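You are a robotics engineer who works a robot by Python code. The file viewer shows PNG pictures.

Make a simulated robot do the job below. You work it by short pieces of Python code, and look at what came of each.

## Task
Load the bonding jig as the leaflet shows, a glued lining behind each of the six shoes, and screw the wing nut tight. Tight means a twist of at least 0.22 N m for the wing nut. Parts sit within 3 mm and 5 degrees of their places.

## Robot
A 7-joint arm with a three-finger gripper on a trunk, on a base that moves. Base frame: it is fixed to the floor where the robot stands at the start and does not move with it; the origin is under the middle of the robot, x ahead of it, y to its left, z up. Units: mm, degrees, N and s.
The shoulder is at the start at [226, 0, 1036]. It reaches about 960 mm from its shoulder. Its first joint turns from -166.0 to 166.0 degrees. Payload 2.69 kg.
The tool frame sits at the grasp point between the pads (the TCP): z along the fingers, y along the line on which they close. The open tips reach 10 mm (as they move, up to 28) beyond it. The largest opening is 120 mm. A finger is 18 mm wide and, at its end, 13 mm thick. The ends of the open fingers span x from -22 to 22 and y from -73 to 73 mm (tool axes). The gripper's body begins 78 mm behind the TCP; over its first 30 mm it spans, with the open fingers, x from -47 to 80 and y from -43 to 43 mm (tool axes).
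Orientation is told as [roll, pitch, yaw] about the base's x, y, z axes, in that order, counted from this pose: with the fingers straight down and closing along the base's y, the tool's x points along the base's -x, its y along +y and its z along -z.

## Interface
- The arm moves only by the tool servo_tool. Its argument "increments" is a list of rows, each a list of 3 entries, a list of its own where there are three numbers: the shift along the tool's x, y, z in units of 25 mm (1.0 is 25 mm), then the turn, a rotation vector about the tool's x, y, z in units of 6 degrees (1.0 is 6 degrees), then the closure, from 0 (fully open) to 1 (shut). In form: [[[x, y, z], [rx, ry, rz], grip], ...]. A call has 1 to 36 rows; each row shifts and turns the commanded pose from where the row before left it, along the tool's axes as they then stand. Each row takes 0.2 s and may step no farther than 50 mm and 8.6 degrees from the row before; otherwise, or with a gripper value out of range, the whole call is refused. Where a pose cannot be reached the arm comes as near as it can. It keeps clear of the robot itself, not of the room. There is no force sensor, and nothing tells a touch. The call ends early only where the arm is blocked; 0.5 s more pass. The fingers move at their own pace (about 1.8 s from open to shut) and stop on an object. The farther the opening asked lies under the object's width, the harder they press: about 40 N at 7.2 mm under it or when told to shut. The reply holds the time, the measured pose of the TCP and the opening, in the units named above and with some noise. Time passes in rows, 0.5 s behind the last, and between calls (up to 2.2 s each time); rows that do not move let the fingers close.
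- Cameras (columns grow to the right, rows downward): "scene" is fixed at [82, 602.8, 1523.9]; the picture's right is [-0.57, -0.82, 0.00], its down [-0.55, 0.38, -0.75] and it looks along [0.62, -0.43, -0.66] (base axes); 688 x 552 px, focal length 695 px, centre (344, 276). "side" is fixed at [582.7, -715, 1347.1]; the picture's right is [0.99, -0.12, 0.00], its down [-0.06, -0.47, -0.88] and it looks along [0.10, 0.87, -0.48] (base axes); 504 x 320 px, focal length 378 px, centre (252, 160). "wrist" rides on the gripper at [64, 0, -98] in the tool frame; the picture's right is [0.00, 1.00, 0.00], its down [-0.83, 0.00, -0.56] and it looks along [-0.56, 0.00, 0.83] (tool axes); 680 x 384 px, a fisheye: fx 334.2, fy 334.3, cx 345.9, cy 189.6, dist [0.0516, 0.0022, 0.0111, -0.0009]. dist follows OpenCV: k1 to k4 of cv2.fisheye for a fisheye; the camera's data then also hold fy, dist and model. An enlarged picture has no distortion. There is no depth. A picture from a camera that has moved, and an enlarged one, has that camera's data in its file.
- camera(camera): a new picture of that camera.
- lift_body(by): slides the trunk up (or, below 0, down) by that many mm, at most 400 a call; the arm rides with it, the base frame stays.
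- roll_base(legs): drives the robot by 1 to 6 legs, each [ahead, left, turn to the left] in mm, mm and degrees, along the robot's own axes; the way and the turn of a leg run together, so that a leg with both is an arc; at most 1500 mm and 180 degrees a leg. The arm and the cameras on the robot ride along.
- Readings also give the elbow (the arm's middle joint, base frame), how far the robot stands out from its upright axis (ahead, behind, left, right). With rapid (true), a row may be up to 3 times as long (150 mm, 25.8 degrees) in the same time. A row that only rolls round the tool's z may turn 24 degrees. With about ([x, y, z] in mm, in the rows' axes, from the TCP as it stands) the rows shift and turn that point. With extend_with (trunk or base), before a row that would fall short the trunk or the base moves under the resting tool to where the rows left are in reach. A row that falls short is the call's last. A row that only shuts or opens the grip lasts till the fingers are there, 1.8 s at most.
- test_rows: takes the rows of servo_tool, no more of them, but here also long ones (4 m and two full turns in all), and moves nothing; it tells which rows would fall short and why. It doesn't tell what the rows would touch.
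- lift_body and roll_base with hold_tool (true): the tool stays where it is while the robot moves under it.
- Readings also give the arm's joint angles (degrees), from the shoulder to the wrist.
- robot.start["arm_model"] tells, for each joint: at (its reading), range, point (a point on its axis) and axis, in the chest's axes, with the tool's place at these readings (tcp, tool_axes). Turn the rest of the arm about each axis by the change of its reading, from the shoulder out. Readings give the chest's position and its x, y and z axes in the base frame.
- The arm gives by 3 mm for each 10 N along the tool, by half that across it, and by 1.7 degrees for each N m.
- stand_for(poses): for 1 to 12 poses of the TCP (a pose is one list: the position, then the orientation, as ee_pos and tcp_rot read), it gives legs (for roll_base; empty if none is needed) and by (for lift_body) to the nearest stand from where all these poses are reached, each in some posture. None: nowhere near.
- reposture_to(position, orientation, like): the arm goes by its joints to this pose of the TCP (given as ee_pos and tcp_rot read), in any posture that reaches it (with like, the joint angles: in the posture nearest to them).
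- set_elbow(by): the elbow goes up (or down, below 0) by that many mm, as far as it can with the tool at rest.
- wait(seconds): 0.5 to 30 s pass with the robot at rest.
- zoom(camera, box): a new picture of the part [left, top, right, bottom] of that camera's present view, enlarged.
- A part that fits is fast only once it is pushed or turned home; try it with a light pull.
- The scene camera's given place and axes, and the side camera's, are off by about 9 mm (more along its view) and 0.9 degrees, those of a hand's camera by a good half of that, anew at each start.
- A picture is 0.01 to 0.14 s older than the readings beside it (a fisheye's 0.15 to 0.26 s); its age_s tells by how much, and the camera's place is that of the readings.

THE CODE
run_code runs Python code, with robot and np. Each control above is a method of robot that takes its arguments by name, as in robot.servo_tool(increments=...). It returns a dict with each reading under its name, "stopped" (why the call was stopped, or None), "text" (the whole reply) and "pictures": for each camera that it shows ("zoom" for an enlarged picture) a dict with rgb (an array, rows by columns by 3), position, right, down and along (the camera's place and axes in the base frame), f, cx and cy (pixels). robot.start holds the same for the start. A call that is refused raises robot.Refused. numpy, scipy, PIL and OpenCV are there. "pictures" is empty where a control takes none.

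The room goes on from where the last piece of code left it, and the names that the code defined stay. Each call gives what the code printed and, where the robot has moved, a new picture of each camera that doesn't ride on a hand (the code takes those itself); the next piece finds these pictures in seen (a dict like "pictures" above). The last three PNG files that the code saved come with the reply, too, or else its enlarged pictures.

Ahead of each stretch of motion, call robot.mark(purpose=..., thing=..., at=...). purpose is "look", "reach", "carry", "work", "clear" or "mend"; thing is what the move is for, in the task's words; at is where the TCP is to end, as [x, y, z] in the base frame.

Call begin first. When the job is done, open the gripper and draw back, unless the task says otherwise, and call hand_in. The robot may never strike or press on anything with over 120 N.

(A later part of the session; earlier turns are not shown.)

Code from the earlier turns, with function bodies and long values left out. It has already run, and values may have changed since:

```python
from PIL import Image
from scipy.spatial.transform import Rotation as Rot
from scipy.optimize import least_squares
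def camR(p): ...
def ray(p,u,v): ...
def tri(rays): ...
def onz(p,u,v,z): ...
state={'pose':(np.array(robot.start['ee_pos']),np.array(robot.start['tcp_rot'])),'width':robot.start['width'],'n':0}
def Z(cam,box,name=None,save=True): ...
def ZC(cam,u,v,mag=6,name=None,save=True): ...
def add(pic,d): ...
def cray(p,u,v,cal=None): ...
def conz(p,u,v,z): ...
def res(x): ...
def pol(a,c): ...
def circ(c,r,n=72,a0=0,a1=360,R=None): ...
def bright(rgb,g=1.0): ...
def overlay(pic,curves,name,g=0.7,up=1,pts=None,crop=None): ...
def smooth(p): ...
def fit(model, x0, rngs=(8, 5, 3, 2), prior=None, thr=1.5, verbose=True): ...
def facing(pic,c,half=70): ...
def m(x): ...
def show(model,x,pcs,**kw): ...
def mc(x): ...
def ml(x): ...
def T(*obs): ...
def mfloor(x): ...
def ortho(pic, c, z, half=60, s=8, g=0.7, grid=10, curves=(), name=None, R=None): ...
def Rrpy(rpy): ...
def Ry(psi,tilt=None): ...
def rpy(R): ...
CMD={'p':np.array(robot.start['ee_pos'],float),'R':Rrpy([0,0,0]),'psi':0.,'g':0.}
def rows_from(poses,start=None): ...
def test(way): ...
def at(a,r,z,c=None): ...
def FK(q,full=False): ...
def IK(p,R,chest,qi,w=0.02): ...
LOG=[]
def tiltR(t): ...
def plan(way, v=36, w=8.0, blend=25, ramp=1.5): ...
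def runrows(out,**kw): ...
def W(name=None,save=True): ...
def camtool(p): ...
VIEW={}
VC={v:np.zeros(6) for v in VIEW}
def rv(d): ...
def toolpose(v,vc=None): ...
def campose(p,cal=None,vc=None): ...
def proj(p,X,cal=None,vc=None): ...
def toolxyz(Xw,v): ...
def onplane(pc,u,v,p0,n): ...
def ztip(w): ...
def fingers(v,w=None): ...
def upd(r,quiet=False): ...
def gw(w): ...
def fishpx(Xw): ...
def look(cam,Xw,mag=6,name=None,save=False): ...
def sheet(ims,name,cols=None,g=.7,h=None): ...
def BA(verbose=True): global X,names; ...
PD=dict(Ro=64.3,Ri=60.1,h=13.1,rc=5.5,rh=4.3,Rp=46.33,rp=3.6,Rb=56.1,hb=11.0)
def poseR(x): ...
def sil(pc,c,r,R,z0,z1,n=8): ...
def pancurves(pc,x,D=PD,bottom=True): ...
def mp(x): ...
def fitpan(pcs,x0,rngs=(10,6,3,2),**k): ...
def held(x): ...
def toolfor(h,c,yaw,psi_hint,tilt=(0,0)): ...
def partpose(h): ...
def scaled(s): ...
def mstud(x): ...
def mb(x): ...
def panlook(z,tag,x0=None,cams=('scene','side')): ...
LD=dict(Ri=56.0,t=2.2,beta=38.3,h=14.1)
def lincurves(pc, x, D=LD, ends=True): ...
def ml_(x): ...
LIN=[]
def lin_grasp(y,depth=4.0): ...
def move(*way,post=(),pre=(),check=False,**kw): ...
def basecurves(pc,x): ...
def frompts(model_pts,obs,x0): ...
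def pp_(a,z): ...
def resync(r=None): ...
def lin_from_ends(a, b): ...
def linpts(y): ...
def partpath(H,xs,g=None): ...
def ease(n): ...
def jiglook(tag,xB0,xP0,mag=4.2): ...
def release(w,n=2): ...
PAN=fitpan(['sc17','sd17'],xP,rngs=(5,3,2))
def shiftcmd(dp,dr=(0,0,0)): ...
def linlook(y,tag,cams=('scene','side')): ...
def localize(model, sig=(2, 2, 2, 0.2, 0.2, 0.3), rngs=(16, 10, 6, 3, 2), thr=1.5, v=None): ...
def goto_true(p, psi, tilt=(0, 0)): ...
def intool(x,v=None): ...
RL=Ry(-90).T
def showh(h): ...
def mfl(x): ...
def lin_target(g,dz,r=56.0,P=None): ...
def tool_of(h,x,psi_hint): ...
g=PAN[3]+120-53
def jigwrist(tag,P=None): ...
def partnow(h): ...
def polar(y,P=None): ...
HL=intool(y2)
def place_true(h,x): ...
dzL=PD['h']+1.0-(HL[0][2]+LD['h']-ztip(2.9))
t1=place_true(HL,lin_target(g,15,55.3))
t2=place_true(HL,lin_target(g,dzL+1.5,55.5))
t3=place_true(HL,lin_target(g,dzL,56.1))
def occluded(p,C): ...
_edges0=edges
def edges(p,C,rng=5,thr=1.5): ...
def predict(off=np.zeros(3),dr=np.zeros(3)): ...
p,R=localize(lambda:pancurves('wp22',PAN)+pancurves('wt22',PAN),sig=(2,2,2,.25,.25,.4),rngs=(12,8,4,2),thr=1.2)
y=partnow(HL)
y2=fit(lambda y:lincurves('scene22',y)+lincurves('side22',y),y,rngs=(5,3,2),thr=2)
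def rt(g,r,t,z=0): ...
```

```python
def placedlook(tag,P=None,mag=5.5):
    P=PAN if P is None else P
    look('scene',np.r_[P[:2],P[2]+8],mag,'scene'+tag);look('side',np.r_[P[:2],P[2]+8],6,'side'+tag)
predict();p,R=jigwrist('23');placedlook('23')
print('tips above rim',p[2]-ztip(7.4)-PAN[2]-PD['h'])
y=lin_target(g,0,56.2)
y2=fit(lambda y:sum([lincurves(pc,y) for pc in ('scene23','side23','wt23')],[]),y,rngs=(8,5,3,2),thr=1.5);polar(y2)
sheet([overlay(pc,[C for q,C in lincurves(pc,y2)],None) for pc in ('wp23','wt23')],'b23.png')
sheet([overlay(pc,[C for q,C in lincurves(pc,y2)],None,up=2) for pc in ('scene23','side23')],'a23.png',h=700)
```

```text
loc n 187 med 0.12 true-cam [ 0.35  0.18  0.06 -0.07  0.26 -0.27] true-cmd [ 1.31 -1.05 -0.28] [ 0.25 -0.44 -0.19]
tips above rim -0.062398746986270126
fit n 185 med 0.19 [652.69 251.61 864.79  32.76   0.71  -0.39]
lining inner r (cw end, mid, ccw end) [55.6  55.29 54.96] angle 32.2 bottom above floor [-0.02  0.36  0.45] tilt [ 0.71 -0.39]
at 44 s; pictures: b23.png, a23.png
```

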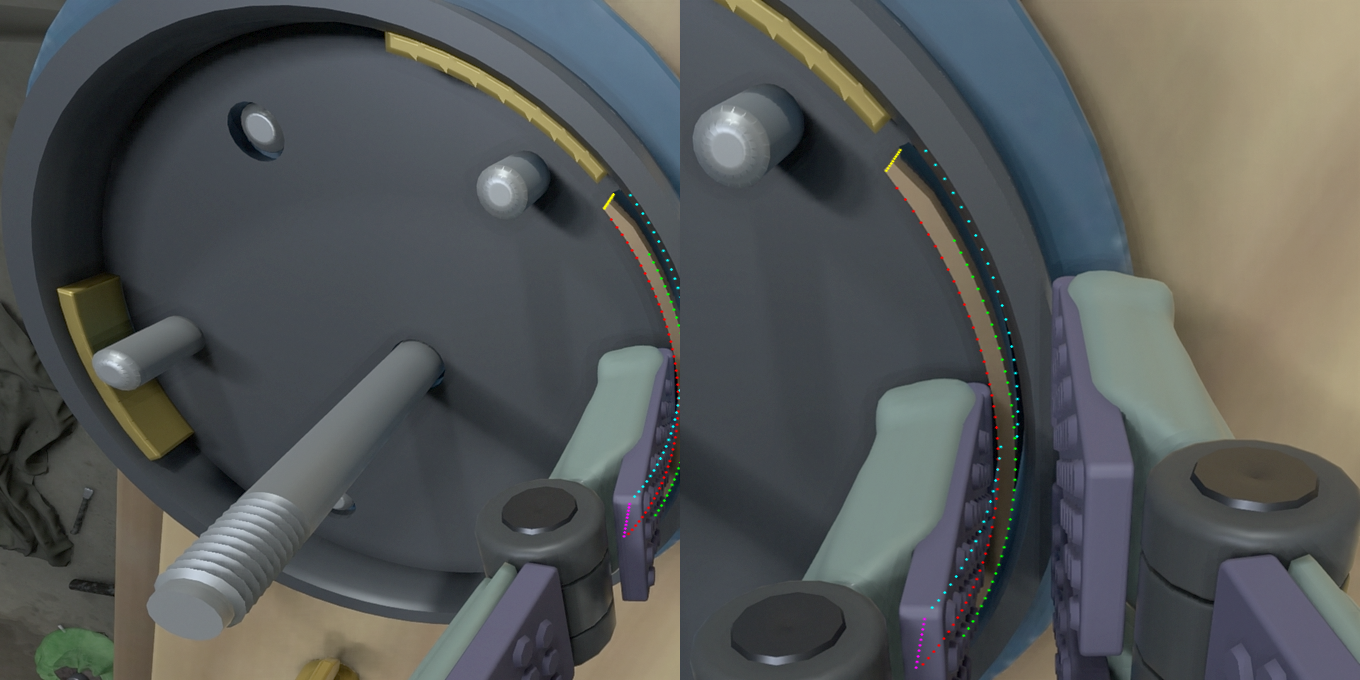

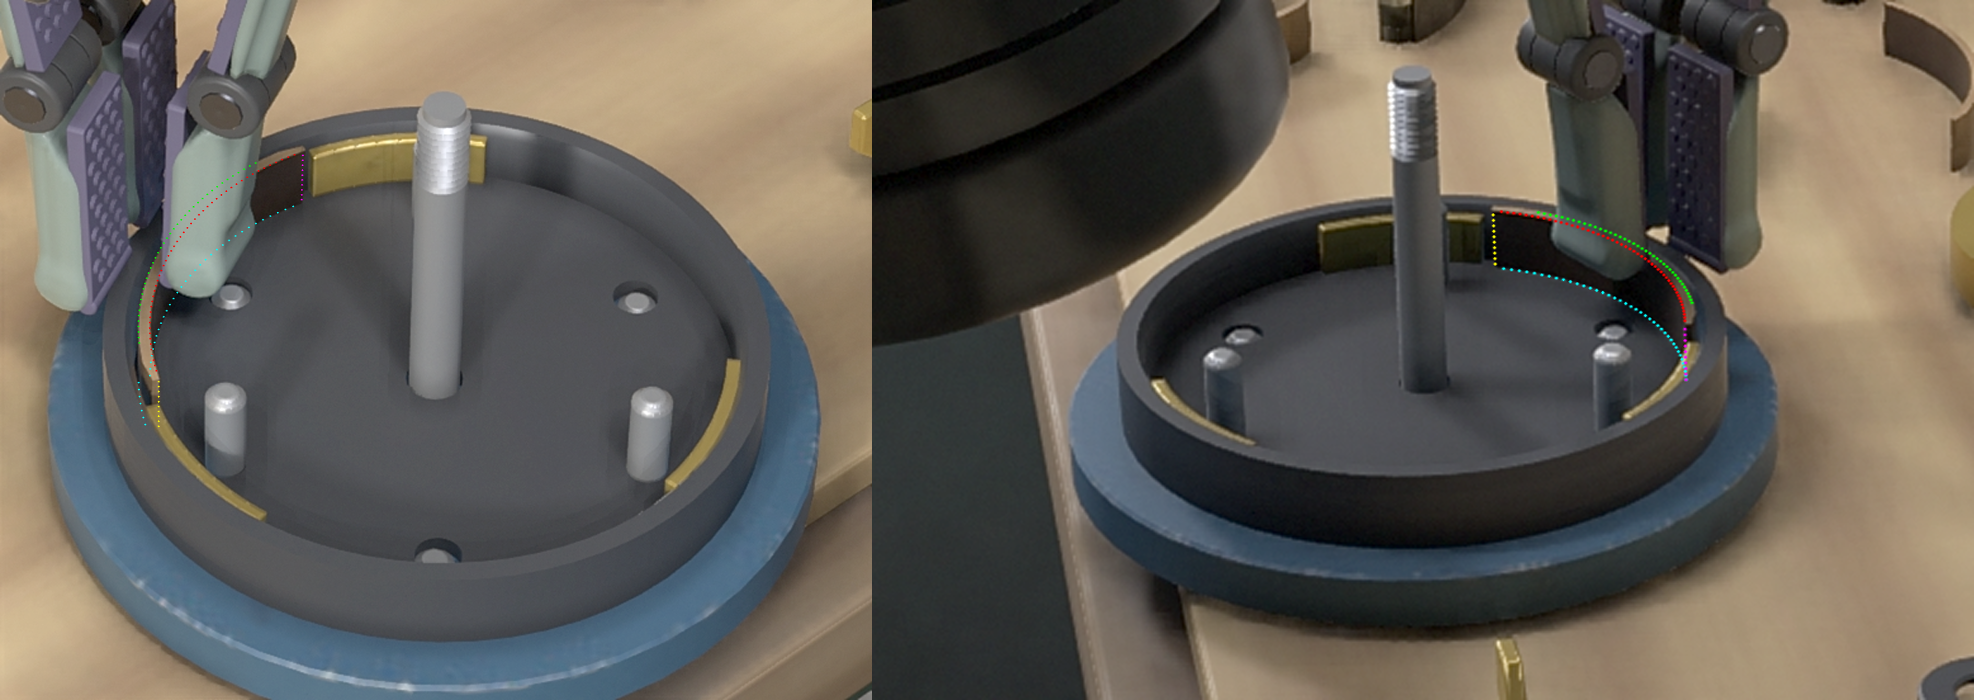

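```python
PLACED={'L1':y2}
left=[0,2,3,4,5]
def lin_loc(i,tag):
    predict();pcs=[]
    for j in left:
        u,v=fishpx(LIN[j][:3])
        if 40<u<640 and 20<v<360 and (j==i or np.linalg.norm(LIN[j][:2]-LIN[i][:2])<130):
            look('wrist',LIN[j][:3]-[0,0,3],2.9 if j==i else 4,f'w{tag}_{j}');pcs.append((f'w{tag}_{j}',j))
    p,R=localize(lambda:sum([lincurves(pc,LIN[j]) for pc,j in pcs],[]),sig=(2,2,2,.1,.1,.3),rngs=(18,12,6,3,2))
    sheet([overlay(pc,[C for q,C in lincurves(pc,LIN[j])]+(fingers(state['n'],state['width']) if j==i else []),None) for pc,j in pcs],f'b{tag}.png',h=500)
    return p,R
robot.mark(purpose='clear',thing='first lining',at=list(map(float,CMD['p']+[0,0,20])))
move(dict(dp=[0,0,20],v=14))
assert state['width']>7
G,ps=lin_grasp(LIN[2],3.7)
robot.mark(purpose='reach',thing='second lining',at=list(map(float,G)))
move(dict(p=G+[-8,-45,45],psi=ps,tilt=[0,0],g=gw(14),b=30),dict(p=G+[0,0,22],b=8),dict(p=G+[0,0,10],v=8),check=True)
lin_loc(2,'25')
placedlook('25');y2=fit(lambda y:sum([lincurves(pc,y) for pc in ('scene25','side25')],[]),y2,rngs=(5,3,2),thr=1.5);polar(y2)
sheet(['scene25','side25'],'a25.png')
```

```text
v 24 t 45.4 pos [653.64 254.94 908.22] w 8.4 | cam-cmd [ 0.62 -0.25 -2.08] [ 0.27 -0.56  0.17] ee-cmd [ 0.17  0.11 -1.4 ] | q [ 46.  99. -78. 120. -77.  95. -49.] 
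v 25 t 47.2 pos [689.69 379.07 878.17] w 13.7 | cam-cmd [ 1.85  0.4  -1.14] [ 0.33 -0.3   0.25] ee-cmd [-0.24 -0.67 -1.41] | q [ 25. 101. -87. 105. -79.  90. -16.] 
loc n 225 med 0.17 true-cam [-1.62 -0.54  2.71  0.03  0.15 -0.15] true-cmd [ 0.22 -0.14  1.57] [ 0.36 -0.15  0.1 ]
fit n 207 med 0.19 [652.75 251.39 864.84  32.66   0.47   0.36]
lining inner r (cw end, mid, ccw end) [55.62 55.22 54.84] angle 32.0 bottom above floor [0.07 0.41 0.78] tilt [0.47 0.36]
at 47 s; pictures: scene, side, b25.png, a25.png
```

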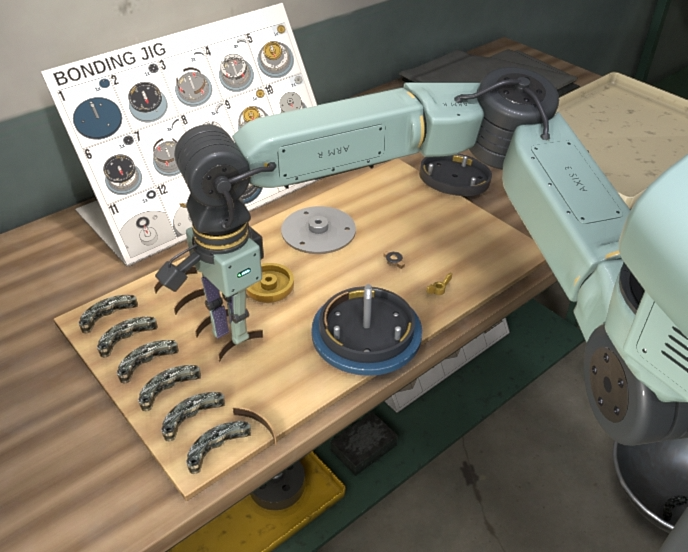

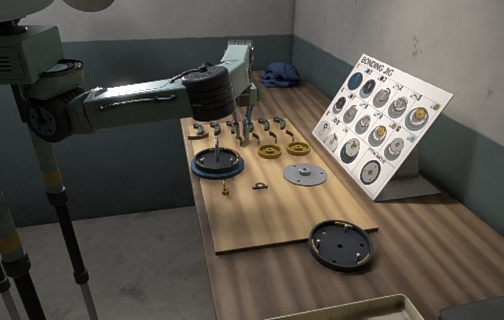

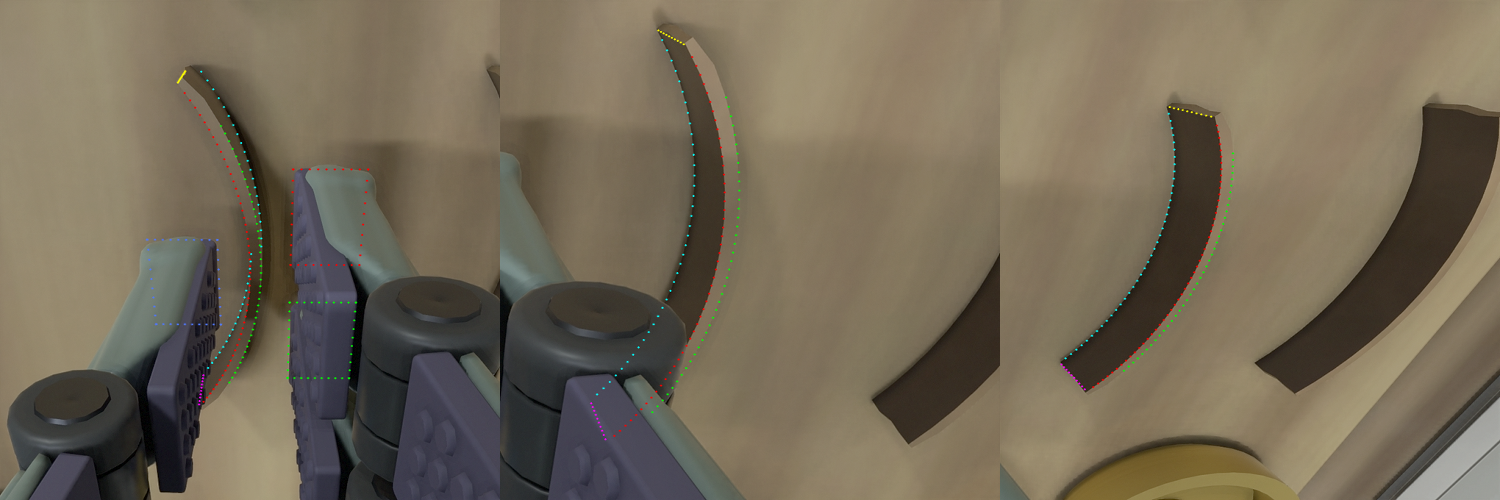

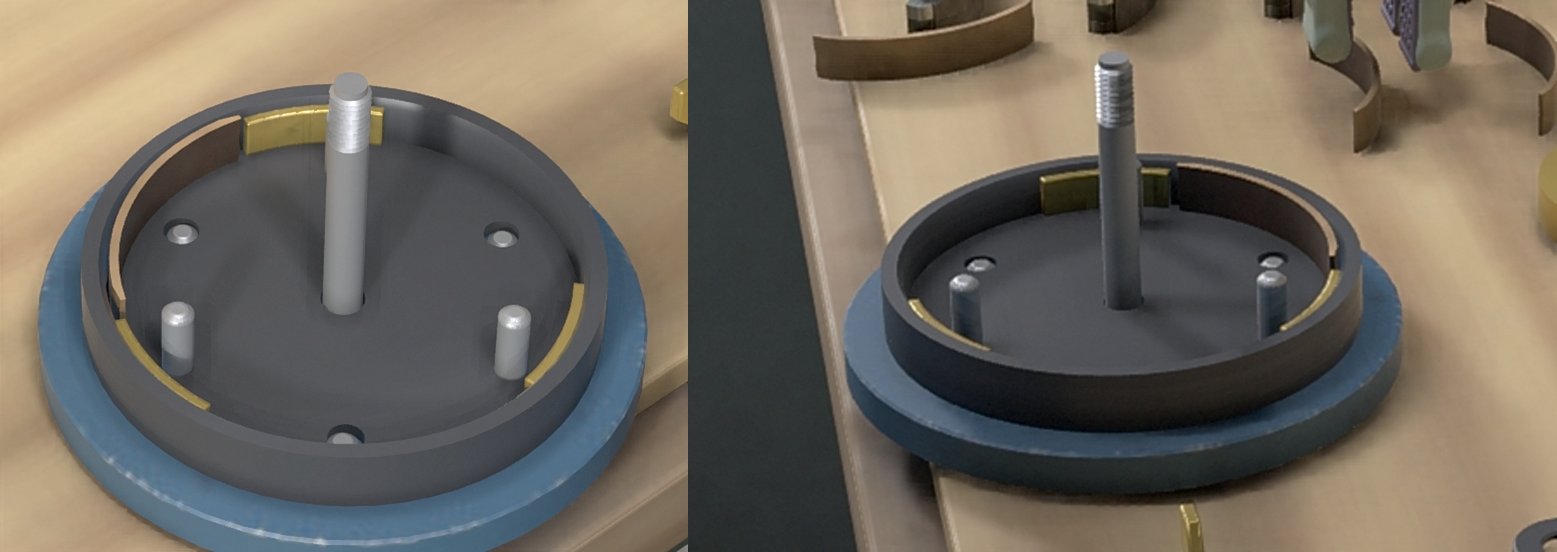

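```python
PAN=fitpan(['scene25','side25'],PAN,rngs=(4,3,2));polar(y2)
HL0=(np.array([0,-0.8,21.8]),RL)
def grip_lining(i,G,ps):
    move(goto_true(G,ps),v=6,post=[gw(14),1.0])
    assert 2<state['width']<4.2,state['width']
    left.remove(i)
def lin_hover(g,tag,P=None):
    global HL
    predict();p,R=jigwrist(tag,P);y=partnow(HL0)
    look('scene',y[:3],6,'scene'+tag);look('side',y[:3],6,'side'+tag)
    pri=lambda y_:np.r_[(intool(y_)[0]-HL0[0])/[1.5,.3,.7],np.degrees(Rot.from_matrix(intool(y_)[1]@RL.T).as_rotvec())/[1,1,1.5]]*2
    y2=fit(lambda y:sum([lincurves(pc+tag,y) for pc in ('scene','side','wt')],[]),y,rngs=(12,8,5,3,2),thr=2,prior=pri);polar(y2,P);HL=intool(y2);showh(HL)
    sheet([overlay(pc+tag,[C for q,C in pancurves(pc+tag,PAN if P is None else P)+lincurves(pc+tag,y2)],None) for pc in ('wp','wt')],f'b{tag}.png',h=600)
    sheet([overlay(pc+tag,[C for q,C in lincurves(pc+tag,y2)],None,up=2) for pc in ('scene','side')],f'a{tag}.png',h=600)
grip_lining(2,G,ps)
g=PAN[3]-53;t=tool_of(HL0,lin_target(g,18,55.2),g-90)
robot.mark(purpose='carry',thing='second lining into the first pan',at=list(map(float,t['p']-[0,0,13])))
move(dict(dp=[0,0,22],b=12,v=16),dict(p=[692,290,925],psi=-100,b=45),dict(p=[675,175,928],psi=-145,b=45),dict(t,p=t['p']+[0,0,22],b=14),dict(t,p=t['p']+[0,0,8],b=3),dict(t,v=7),check=True)
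lin_hover(g,'27')
```

```text
fit n 508 med 0.25 [605.91 222.19 850.26 -34.36   0.13   0.18]
lining inner r (cw end, mid, ccw end) [55.64 55.19 54.77] angle 31.9 bottom above floor [0.05 0.39 0.76] tilt [0.47 0.36]
v 26 t 48.7 pos [688.39 379.64 865.85] w 3.0 | cam-cmd [ 0.77  0.82 -1.88] [ 0.31 -0.14  0.47] ee-cmd [ 0.58 -0.52 -0.83] | q [ 24. 100. -88. 105. -80.  89. -16.] 
v 27 t 52.4 pos [610.32 166.17 900.57] w 3.0 | cam-cmd [ 1.83 -0.08 -3.68] [ 0.16 -0.2   0.14] ee-cmd [ 0.71 -0.55 -4.05] | q [ 65. 108. -80. 130. -71.  86.  63.] 
loc n 211 med 0.13 true-cam [-1.46 -1.15  1.89  0.27  0.12 -0.25] true-cmd [ 0.37 -1.23 -1.79] [ 0.43 -0.08 -0.11]
fit n 131 med 0.18 [608.94 166.37 881.55 -87.43   0.76  -1.07]
lining inner r (cw end, mid, ccw end) [55.43 55.91 56.09] angle -86.9 bottom above floor [16.58 17.1  17.92] tilt [ 0.76 -1.07]
in tool [ 0.1  -1.18 20.92] [ 0.28  1.   -0.04]
at 52 s; pictures: scene, side, b27.png, a27.png
```

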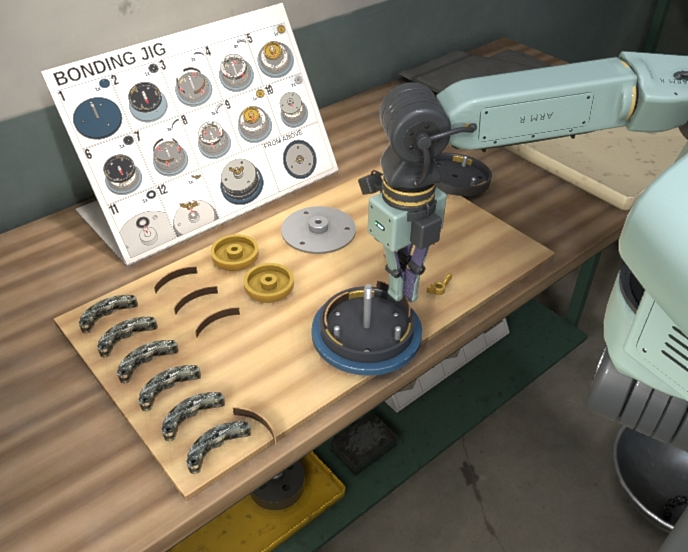

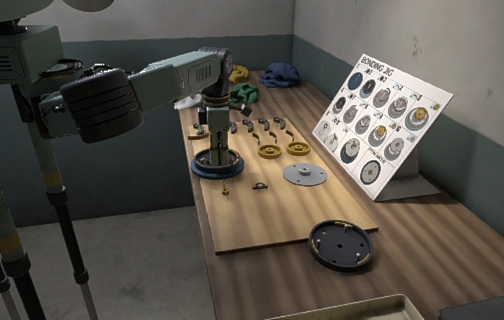

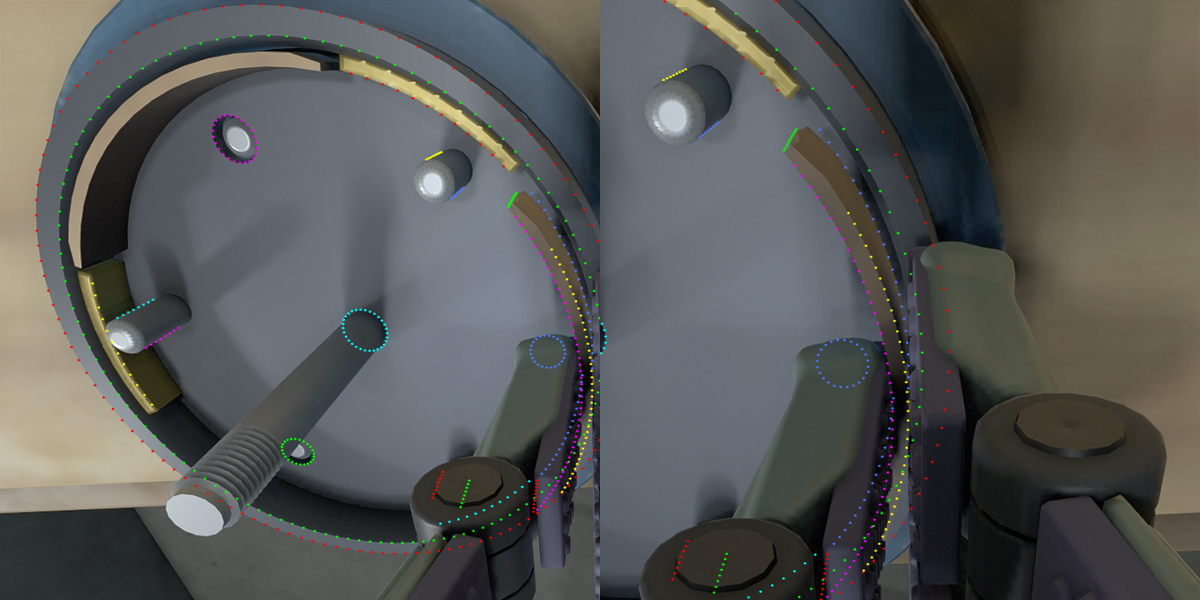

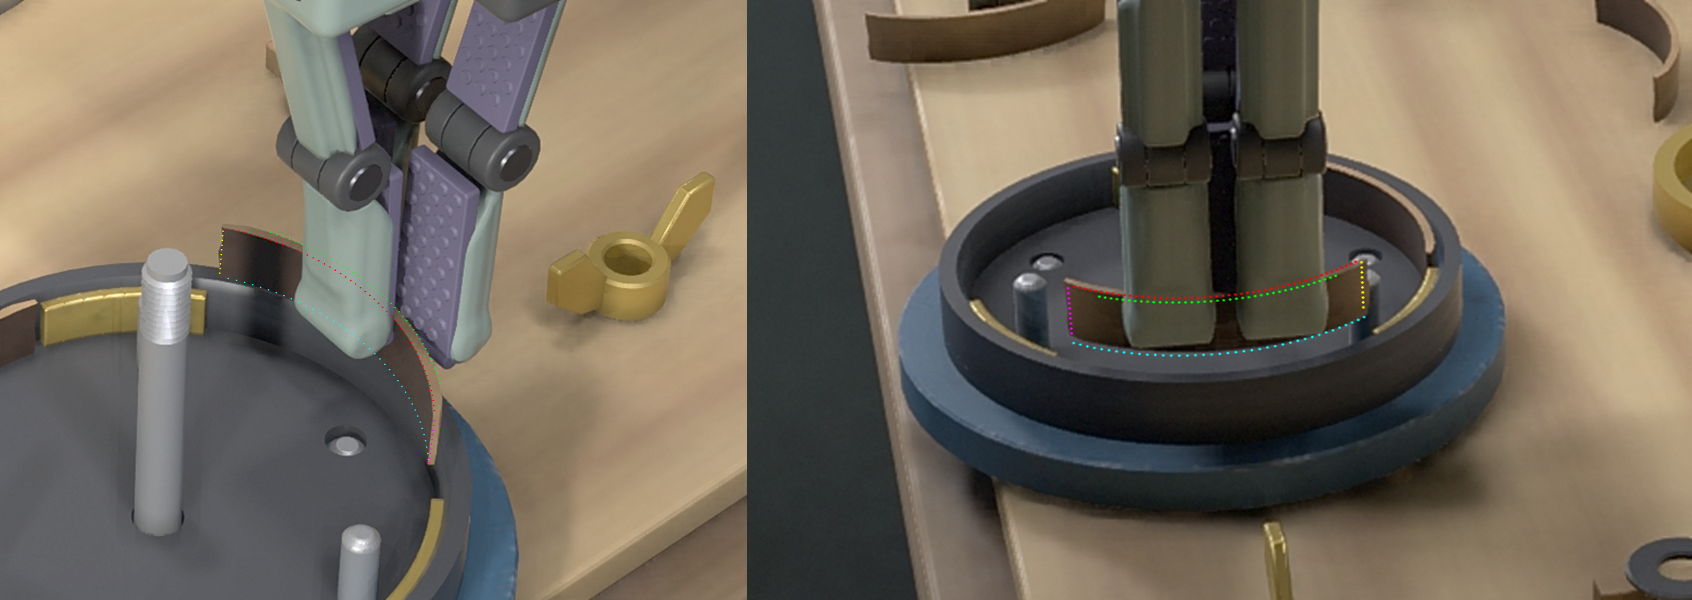

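```python
def applyT(c,dp,dr,upto=None):
    Rr=rv(dr)
    for L in LOG:
        if upto is None or L['n']<=upto: L['cp']=c+dp+Rr@(L['cp']-c);L['cR']=Rr@L['cR']
gl=lambda n:[L for L in LOG if L['n']==n][0]
applyT(gl(17)['cp'].copy(),np.array([-2.9,-1.1,1.8]),[-0.45,0.2,-0.3],17)
applyT(gl(21)['cp'].copy(),np.array([0.8,0,2.9]),[0.05,0.45,-0.15],21)
LOC={18,21,22,25,27}
def refit(n0=16,skip=(23,),apply=True):
    Ls=[L for L in LOG if L['n']>=n0 and L['n'] not in skip];c=CMD['p'].copy()
    def f(x):
        Rr=rv(x[3:6]);r=[]
        for L in Ls:
            p=c+x[:3]+Rr@(L['cp']-c);R=Rr@L['cR']
            r+=list((L['vp']+x[6:9]-p)/0.9)+list((L['p']+x[6:9]-p)/1.1)+list(np.degrees(Rot.from_matrix(L['vR']@R.T).as_rotvec())/0.35)
            if L['n'] in LOC: r+=list((toolpose(L['n'])[0]-p)/0.7)
        return np.array(r)
    s=least_squares(f,np.zeros(9),loss='soft_l1');x=s.x;print('refit',x,'rms',np.sqrt(np.mean(s.fun**2)))
    if apply:
        applyT(c,x[:3],x[3:6]);shiftcmd(x[:3],x[3:6])
        for L in Ls:
            if L['n'] in LOC: print(L['n'],np.round(L['cp']),'true-cmd',toolpose(L['n'])[0]-L['cp'],'cam-cmd',L['vp']-L['cp'])
refit()
def lin_lower(g,tag,P=None,gap=1.6):
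    global dzL
    dzL=PD['h']+gap-(HL[0][2]+LD['h']-ztip(2.9))
    t1=place_true(HL,lin_target(g,15,55.4,P));t2=place_true(HL,lin_target(g,dzL+1.5,55.7,P));t3=place_true(HL,lin_target(g,dzL,56.2,P))
    off=toolpose(state['n'])[0]-CMD['p']
    move(dict(t1,b=2),dict(t2,b=1),dict(t3,v=2),v=5)
    predict(off);p,R=jigwrist(tag,P);LOC.add(state['n']);y=partnow(HL);polar(y,P)
    PP=PAN if P is None else P
    print('tips above rim',p[2]-ztip(2.9)-PP[2]-PD['h'])
    look('scene',y[:3],6,'scene'+tag);look('side',y[:3],6,'side'+tag)
    y2=fit(lambda y:lincurves('scene'+tag,y)+lincurves('side'+tag,y),y,rngs=(5,3,2),thr=2,prior=lambda x:(x-y)/[1,1,1,1,.5,.5]);polar(y2,P)
    sheet([overlay(pc+tag,[C for q,C in lincurves(pc+tag,y)],None) for pc in ('wt','scene','side')],f'a{tag}.png',h=552)
    return y,y2
HL=(np.array([0.1,-1.0,21.2]),rv([0.1,0.6,0])@RL)
y,y2=lin_lower(g,'28')
```

```text
refit [ 0.51 -0.72 -0.54  0.18 -0.37  0.19 -0.65 -0.4   2.06] rms 0.6426007755091485
18 [631. 405. 883.] true-cmd [-0.6   0.53 -0.39] cam-cmd [ 0.28 -0.39 -2.61]
21 [653. 253. 906.] true-cmd [0.3  0.36 0.04] cam-cmd [ 0.22  0.95 -0.66]
22 [653. 253. 891.] true-cmd [ 0.06 -0.9   0.41] cam-cmd [ 1.14  0.8  -0.68]
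25 [688. 378. 880.] true-cmd [0.27 0.23 0.93] cam-cmd [ 1.89  0.78 -1.78]
27 [609. 166. 904.] true-cmd [-0.14 -0.51 -1.25] cam-cmd [ 1.32  0.64 -3.13]
v 28 t 53.5 pos [609.08 166.39 889.52] w 3.0 | cam-cmd [ 0.28  0.78 -2.89] [-0.07 -0.14 -0.03] ee-cmd [ 1.3   0.29 -2.12] | q [ 64. 107. -82. 131. -72.  85.  64.] 
loc n 197 med 0.13 true-cam [-0.6   0.    2.74  0.25  0.18 -0.22] true-cmd [-0.32  0.79 -0.16] [ 0.17  0.04 -0.25]
lining inner r (cw end, mid, ccw end) [55.05 54.93 54.95] angle -87.4 bottom above floor [6.45 6.61 6.74] tilt [-0.07 -0.24]
tips above rim 2.6927284449216753
fit n 97 med 0.13 [608.53 167.03 870.82 -87.64   0.32   0.25]
lining inner r (cw end, mid, ccw end) [55.01 55.23 55.46] angle -87.3 bottom above floor [6.59 6.37 6.3 ] tilt [0.32 0.25]
at 54 s; pictures: scene, side
```

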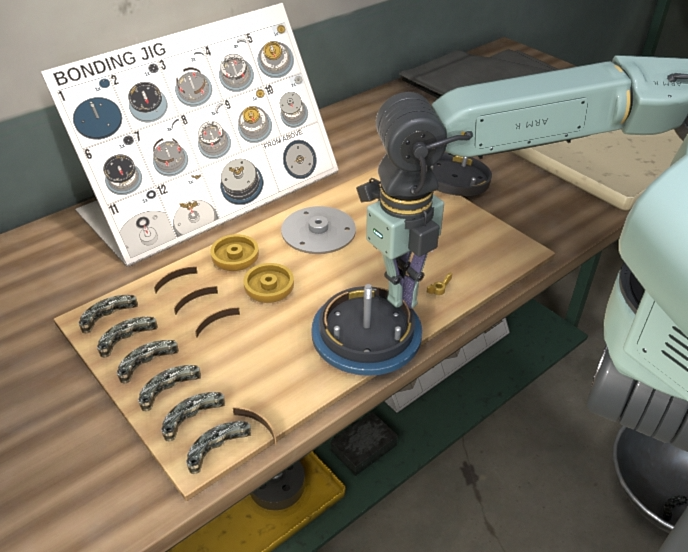

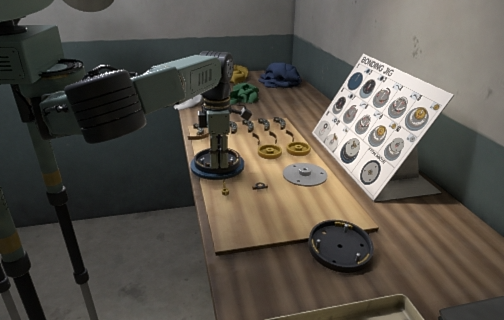

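View /workdir/runs/start0/a28.png

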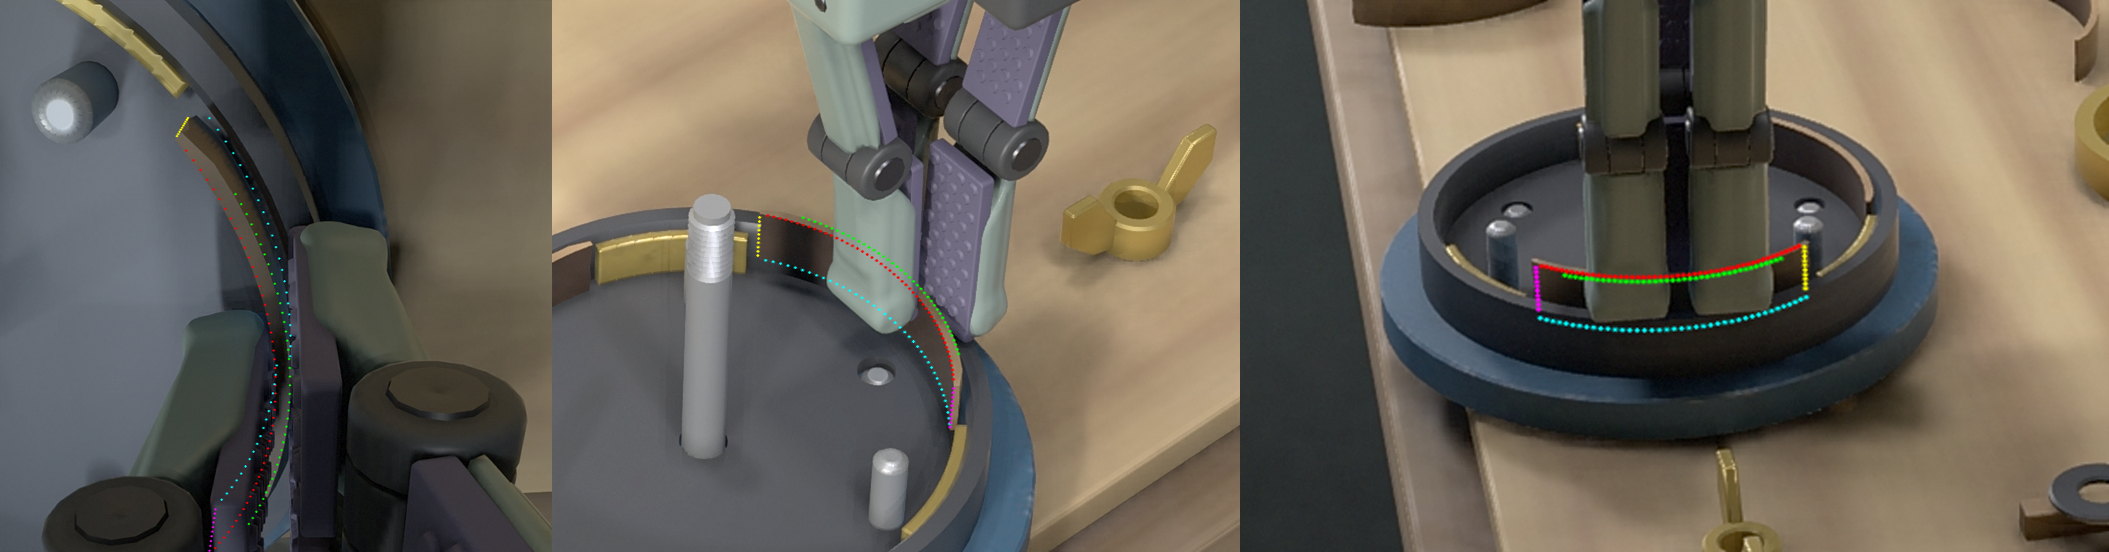

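```python
_sheet=sheet
def sheet(ims,name,cols=None,g=.7,h=None):
    _sheet(ims,name,cols,g,h);im=Image.open(name)
    if im.width>1900: im.resize((1900,int(im.height*1900/im.width)),Image.LANCZOS).save(name)
def lin_release(g,dr,dt,dz,tag,key,P=None):
    move(dict(dp=rt(g,dr,dt,dz),v=2),post=[1.0,gw(9.5)])
    assert state['width']>7,state['width']
    predict();p,R=jigwrist(tag,P);placedlook(tag,P)
    y2=fit(lambda y:sum([lincurves(pc+tag,y) for pc in ('scene','side','wt')],[]),lin_target(g,0,55.8,P),rngs=(8,5,3,2),thr=1.5);polar(y2,P);PLACED[key]=y2
    sheet([overlay(pc+tag,[C for q,C in lincurves(pc+tag,y2)],None) for pc in ('wt','scene','side')],f'a{tag}.png',h=552)
lin_release(g,1.1,0.2,-1.0,'29','L2')
```

```text
v 29 t 54.7 pos [608.99 164.49 890.2 ] w 10.3 | cam-cmd [-0.07 -0.03 -1.21] [-0.37  0.09 -0.13] ee-cmd [ 0.95  0.38 -1.52] | q [ 64. 108. -82. 130. -72.  85.  64.] 
loc n 216 med 0.12 true-cam [-0.85  0.12 -0.15  0.36  0.19 -0.18] true-cmd [-0.91  0.09 -1.36] [-0.01  0.28 -0.31]
fit n 88 med 0.22 [608.46 166.49 864.77 -86.01  -0.39   0.01]
lining inner r (cw end, mid, ccw end) [56.48 55.76 54.82] angle -87.4 bottom above floor [0.26 0.32 0.22] tilt [-0.39  0.01]
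at 55 s; pictures: scene, side, a29.png
```

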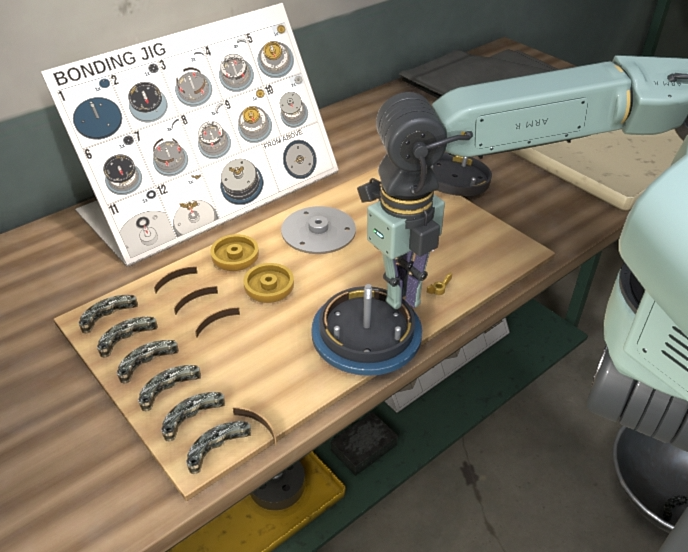

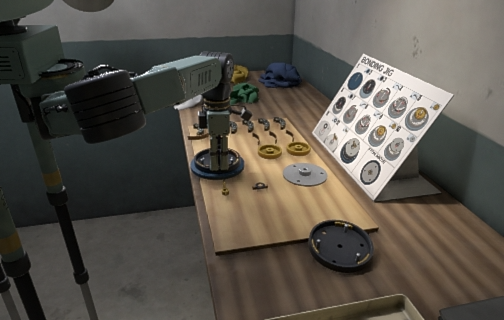

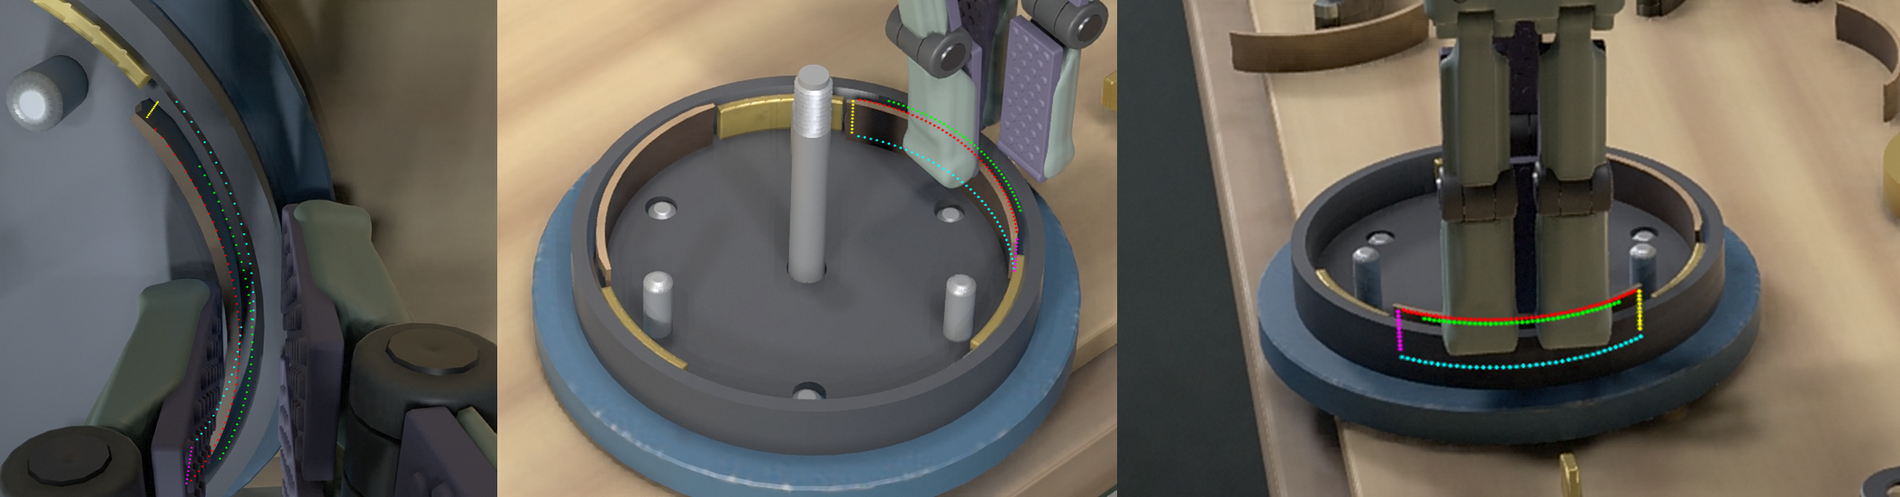

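```python
for r0 in (52.5,53.5,54.5):
    for pcs in (('scene','side','wt'),('scene','side')):
        y2=fit(lambda y:sum([lincurves(pc+'29',y) for pc in pcs],[]),lin_target(g,0.3,r0),rngs=(6,4,3,2),thr=1.5);polar(y2)
look('scene',y2[:3],6,'t1');look('wrist',y2[:3]+[15,0,0],5,'t2')
sheet(['t1','t2'],'a29b.png',h=900)
```

```text
fit n 146 med 0.16 [608.56 168.82 864.52 -85.47   0.24   0.08]
lining inner r (cw end, mid, ccw end) [54.86 53.44 52.83] angle -87.2 bottom above floor [0.17 0.08 0.1 ] tilt [0.24 0.08]
fit n 101 med 0.13 [609.98 168.34 863.65 -84.56   0.41  -0.08]
lining inner r (cw end, mid, ccw end) [54.96 54.01 53.61] angle -85.7 bottom above floor [-0.79 -0.8  -0.64] tilt [ 0.41 -0.08]
fit n 154 med 0.17 [608.37 168.81 864.52 -85.67   0.28   0.08]
lining inner r (cw end, mid, ccw end) [54.86 53.44 52.84] angle -87.4 bottom above floor [0.17 0.07 0.1 ] tilt [0.28 0.08]
fit n 97 med 0.13 [610.01 168.32 863.62 -84.55   0.44  -0.06]
lining inner r (cw end, mid, ccw end) [54.97 54.03 53.65] angle -85.6 bottom above floor [-0.79 -0.82 -0.67] tilt [ 0.44 -0.06]
fit n 94 med 0.33 [609.54 167.85 863.53 -85.82   1.13  -0.62]
lining inner r (cw end, mid, ccw end) [54.86 54.47 54.43] angle -86.2 bottom above floor [-1.11 -0.91 -0.26] tilt [ 1.13 -0.62]
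fit n 100 med 0.12 [609.19 168.24 863.63 -85.49   0.4   -0.  ]
lining inner r (cw end, mid, ccw end) [54.94 54.05 53.71] angle -86.5 bottom above floor [-0.75 -0.82 -0.71] tilt [ 0.4 -0. ]
at 55 s; pictures: a29b.png
```

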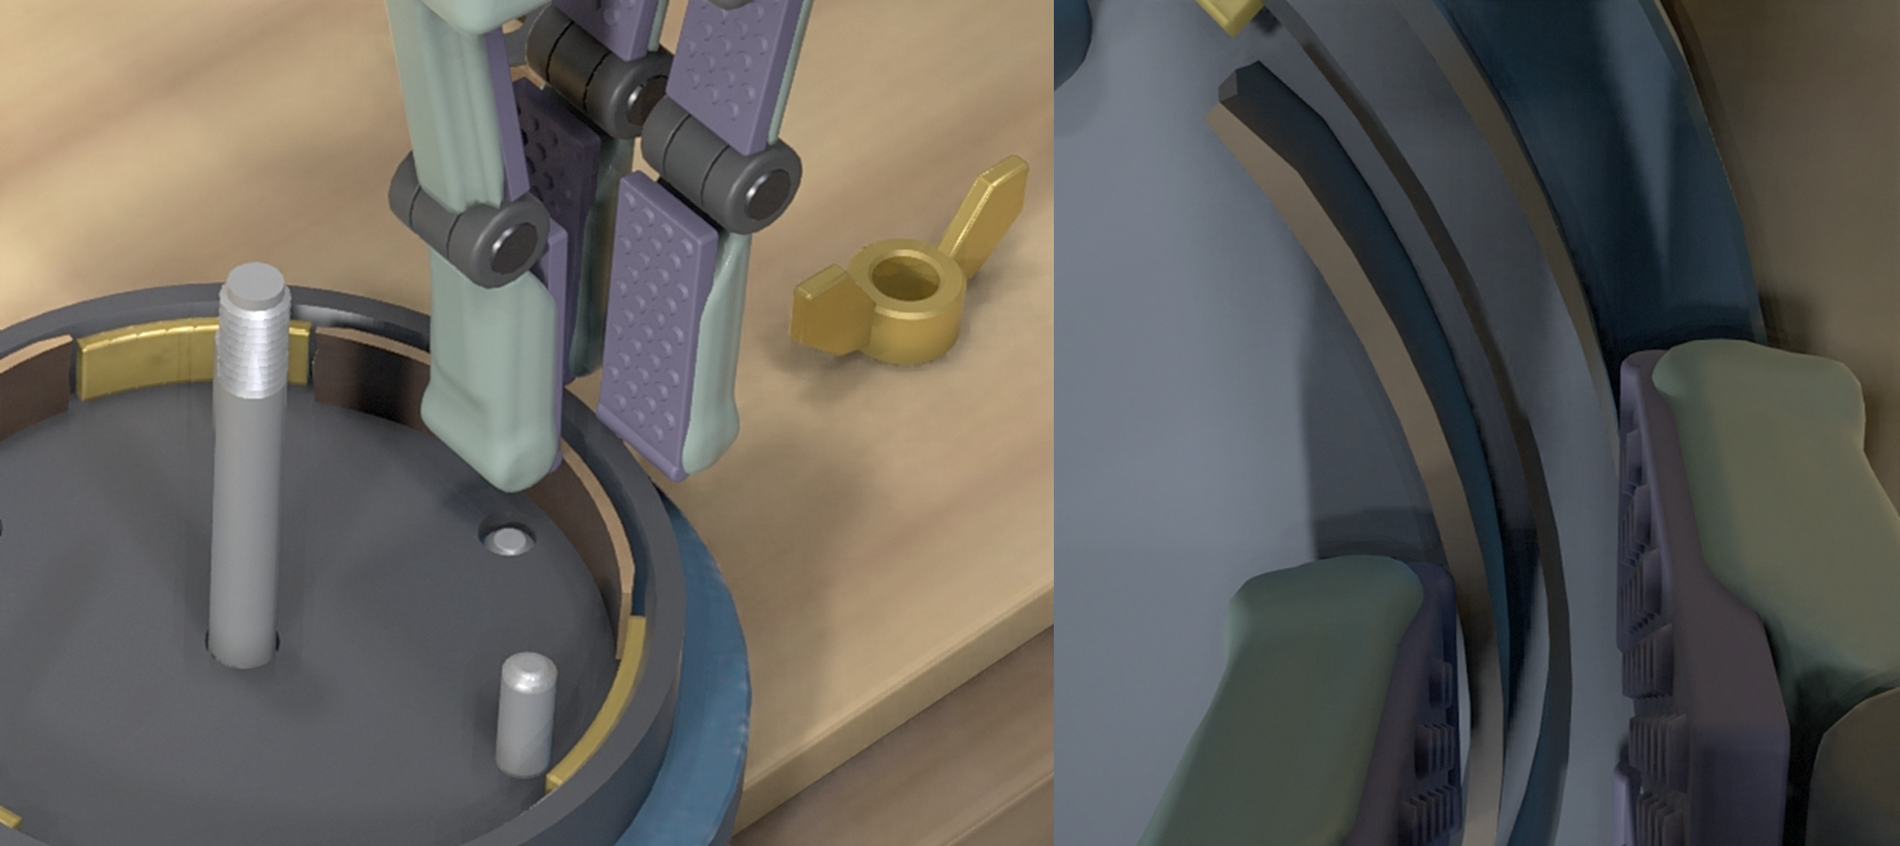

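```python
def lin_push(g,tag,key,P=None,r_in=49.7,r_end=56.3,w=17):
    PP=PAN if P is None else P
    zr=PP[2]+PD['h']+ztip(w);ps=CMD['psi']
    robot.mark(purpose='work',thing='lining pressed home against the pan wall',at=list(map(float,at(g,r_end+w/2,zr-7,PP[:2]))))
    a=goto_true(at(g,r_in+w/2,zr+1.2,PP[:2]),ps);b=goto_true(at(g,r_in+w/2,zr-7,PP[:2]),ps);c=goto_true(at(g,r_end+w/2,zr-7,PP[:2]),ps)
    off=toolpose(state['n'])[0]-CMD['p']
    move(dict(a,g=gw(w),v=2),post=[gw(w)])
    assert state['width']>w-1.2
    move(dict(b,v=5,b=1),dict(c,v=2.5))
    predict(off);p,R=jigwrist(tag,P);placedlook(tag,P)
    print('inner pad r',np.linalg.norm(p[:2]-PP[:2])-state['width']/2)
    y2=fit(lambda y:sum([lincurves(pc+tag,y) for pc in ('scene','side','wt')],[]),lin_target(g,0.2,56.2,P),rngs=(6,4,3,2),thr=1.5);polar(y2,P);PLACED[key]=y2
    sheet([overlay(pc+tag,[C for q,C in lincurves(pc+tag,y2)],None) for pc in ('wt','scene','side')],f'a{tag}.png',h=552)
lin_push(g,'31','L2')
```

```text
v 30 t 55.7 pos [609.44 164.59 892.9 ] w 16.8 | cam-cmd [-0.06  0.62 -0.61] [ 0.04  0.02 -0.21] ee-cmd [-0.21  0.34 -0.01] | q [ 65. 107. -82. 131. -72.  85.  63.] 
v 31 t 57.1 pos [609.59 158.01 883.2 ] w 16.8 | cam-cmd [-0.22  0.64 -2.11] [ 0.17  0.12 -0.13] ee-cmd [-0.11 -0.17 -3.61] | q [ 66. 106. -83. 131. -73.  84.  63.] 
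loc n 223 med 0.12 true-cam [-1.67  0.41  0.09  0.26  0.13 -0.24] true-cmd [-1.89  1.04 -2.02] [ 0.42  0.24 -0.37]
inner pad r 55.409132200430435
fit n 112 med 0.15 [608.52 166.08 864.39 -87.23   0.36   0.36]
lining inner r (cw end, mid, ccw end) [56.04 56.18 55.91] angle -87.3 bottom above floor [ 0.23 -0.05 -0.18] tilt [0.36 0.36]
at 57 s; pictures: scene, side, a31.png
```

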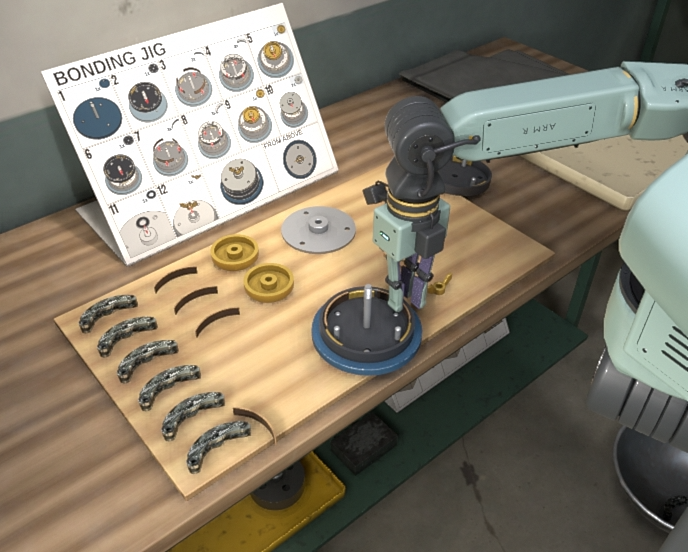

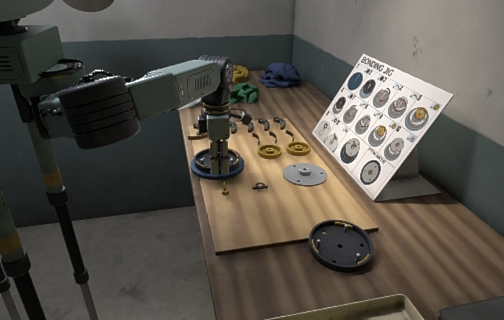

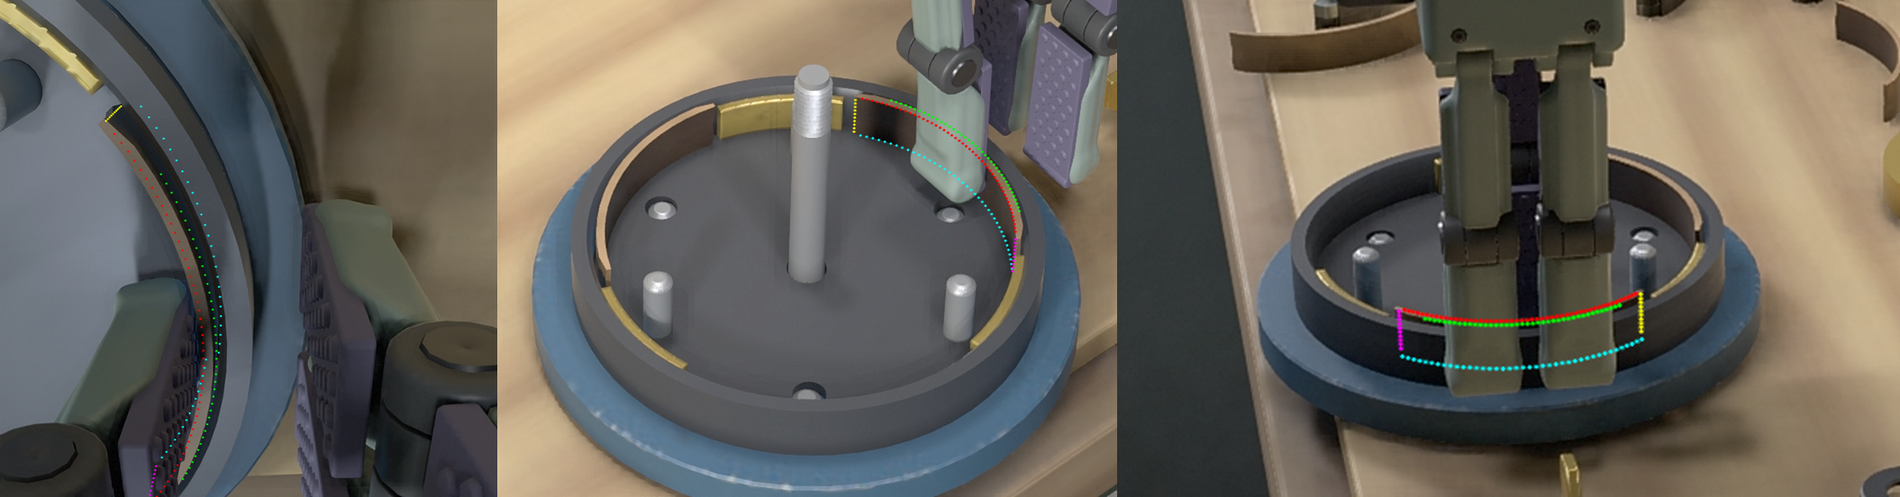

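```python
robot.mark(purpose='clear',thing='second lining',at=list(map(float,CMD['p']+[0,0,26])))
move(dict(dp=rt(g,-2.2,0,1),v=3,b=1),dict(dp=[0,0,25],v=14))
G,ps=lin_grasp(LIN[3],3.3)
robot.mark(purpose='reach',thing='third lining',at=list(map(float,G)))
move(dict(p=[690,185,928],psi=-150,g=gw(14),b=50),dict(p=G+[-6,-45,45],psi=ps,tilt=[0,0],b=30),dict(p=G+[0,0,22],b=8),dict(p=G+[0,0,10],v=8),check=True)
lin_loc(3,'33');LOC.add(state['n'])
placedlook('33');PAN=fitpan(['scene33','side33'],PAN,rngs=(4,3,2))
for k in PLACED:
    y2=fit(lambda y:sum([lincurves(pc,[*y[:2],PAN[2]+14.3,y[2],0,0]) for pc in ('scene33','side33')],[]),PLACED[k][[0,1,3]],rngs=(5,3,2),thr=1.5);y2=np.r_[y2[:2],PAN[2]+14.3,y2[2],0,0];polar(y2);PLACED[k]=y2
sheet(['scene33','side33'],'a33.png')
```

```text
v 32 t 58.5 pos [610.21 160.48 909.26] w 16.8 | cam-cmd [ 0.5   0.91 -2.05] [ 0.11 -0.01 -0.18] ee-cmd [-0.91  0.83 -0.71] | q [ 66. 108. -79. 130. -69.  86.  62.] 
v 33 t 62.0 pos [745.49 385.3  878.04] w 14.1 | cam-cmd [ 0.82  0.38 -1.64] [-0.15  0.27 -0.15] ee-cmd [ 0.03  1.68 -2.38] | q [ 20.  99. -87.  92. -81.  92. -24.] 
loc n 250 med 0.17 true-cam [-0.64  0.26  2.04  0.03  0.21 -0.12] true-cmd [0.17 0.64 0.4 ] [-0.12  0.47 -0.27]
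fit n 493 med 0.32 [605.92 222.15 850.28 -34.36   0.07   0.17]
fit n 194 med 0.38 [652.78 251.47  32.65]
lining inner r (cw end, mid, ccw end) [55.64 55.27 54.89] angle 32.0 bottom above floor [0.11 0.11 0.11] tilt [0. 0.]
fit n 159 med 0.12 [608.3  166.2  -87.21]
lining inner r (cw end, mid, ccw end) [56.06 56.01 55.63] angle -87.6 bottom above floor [0.11 0.11 0.11] tilt [0. 0.]
at 62 s; pictures: scene, side, b33.png, a33.png
```

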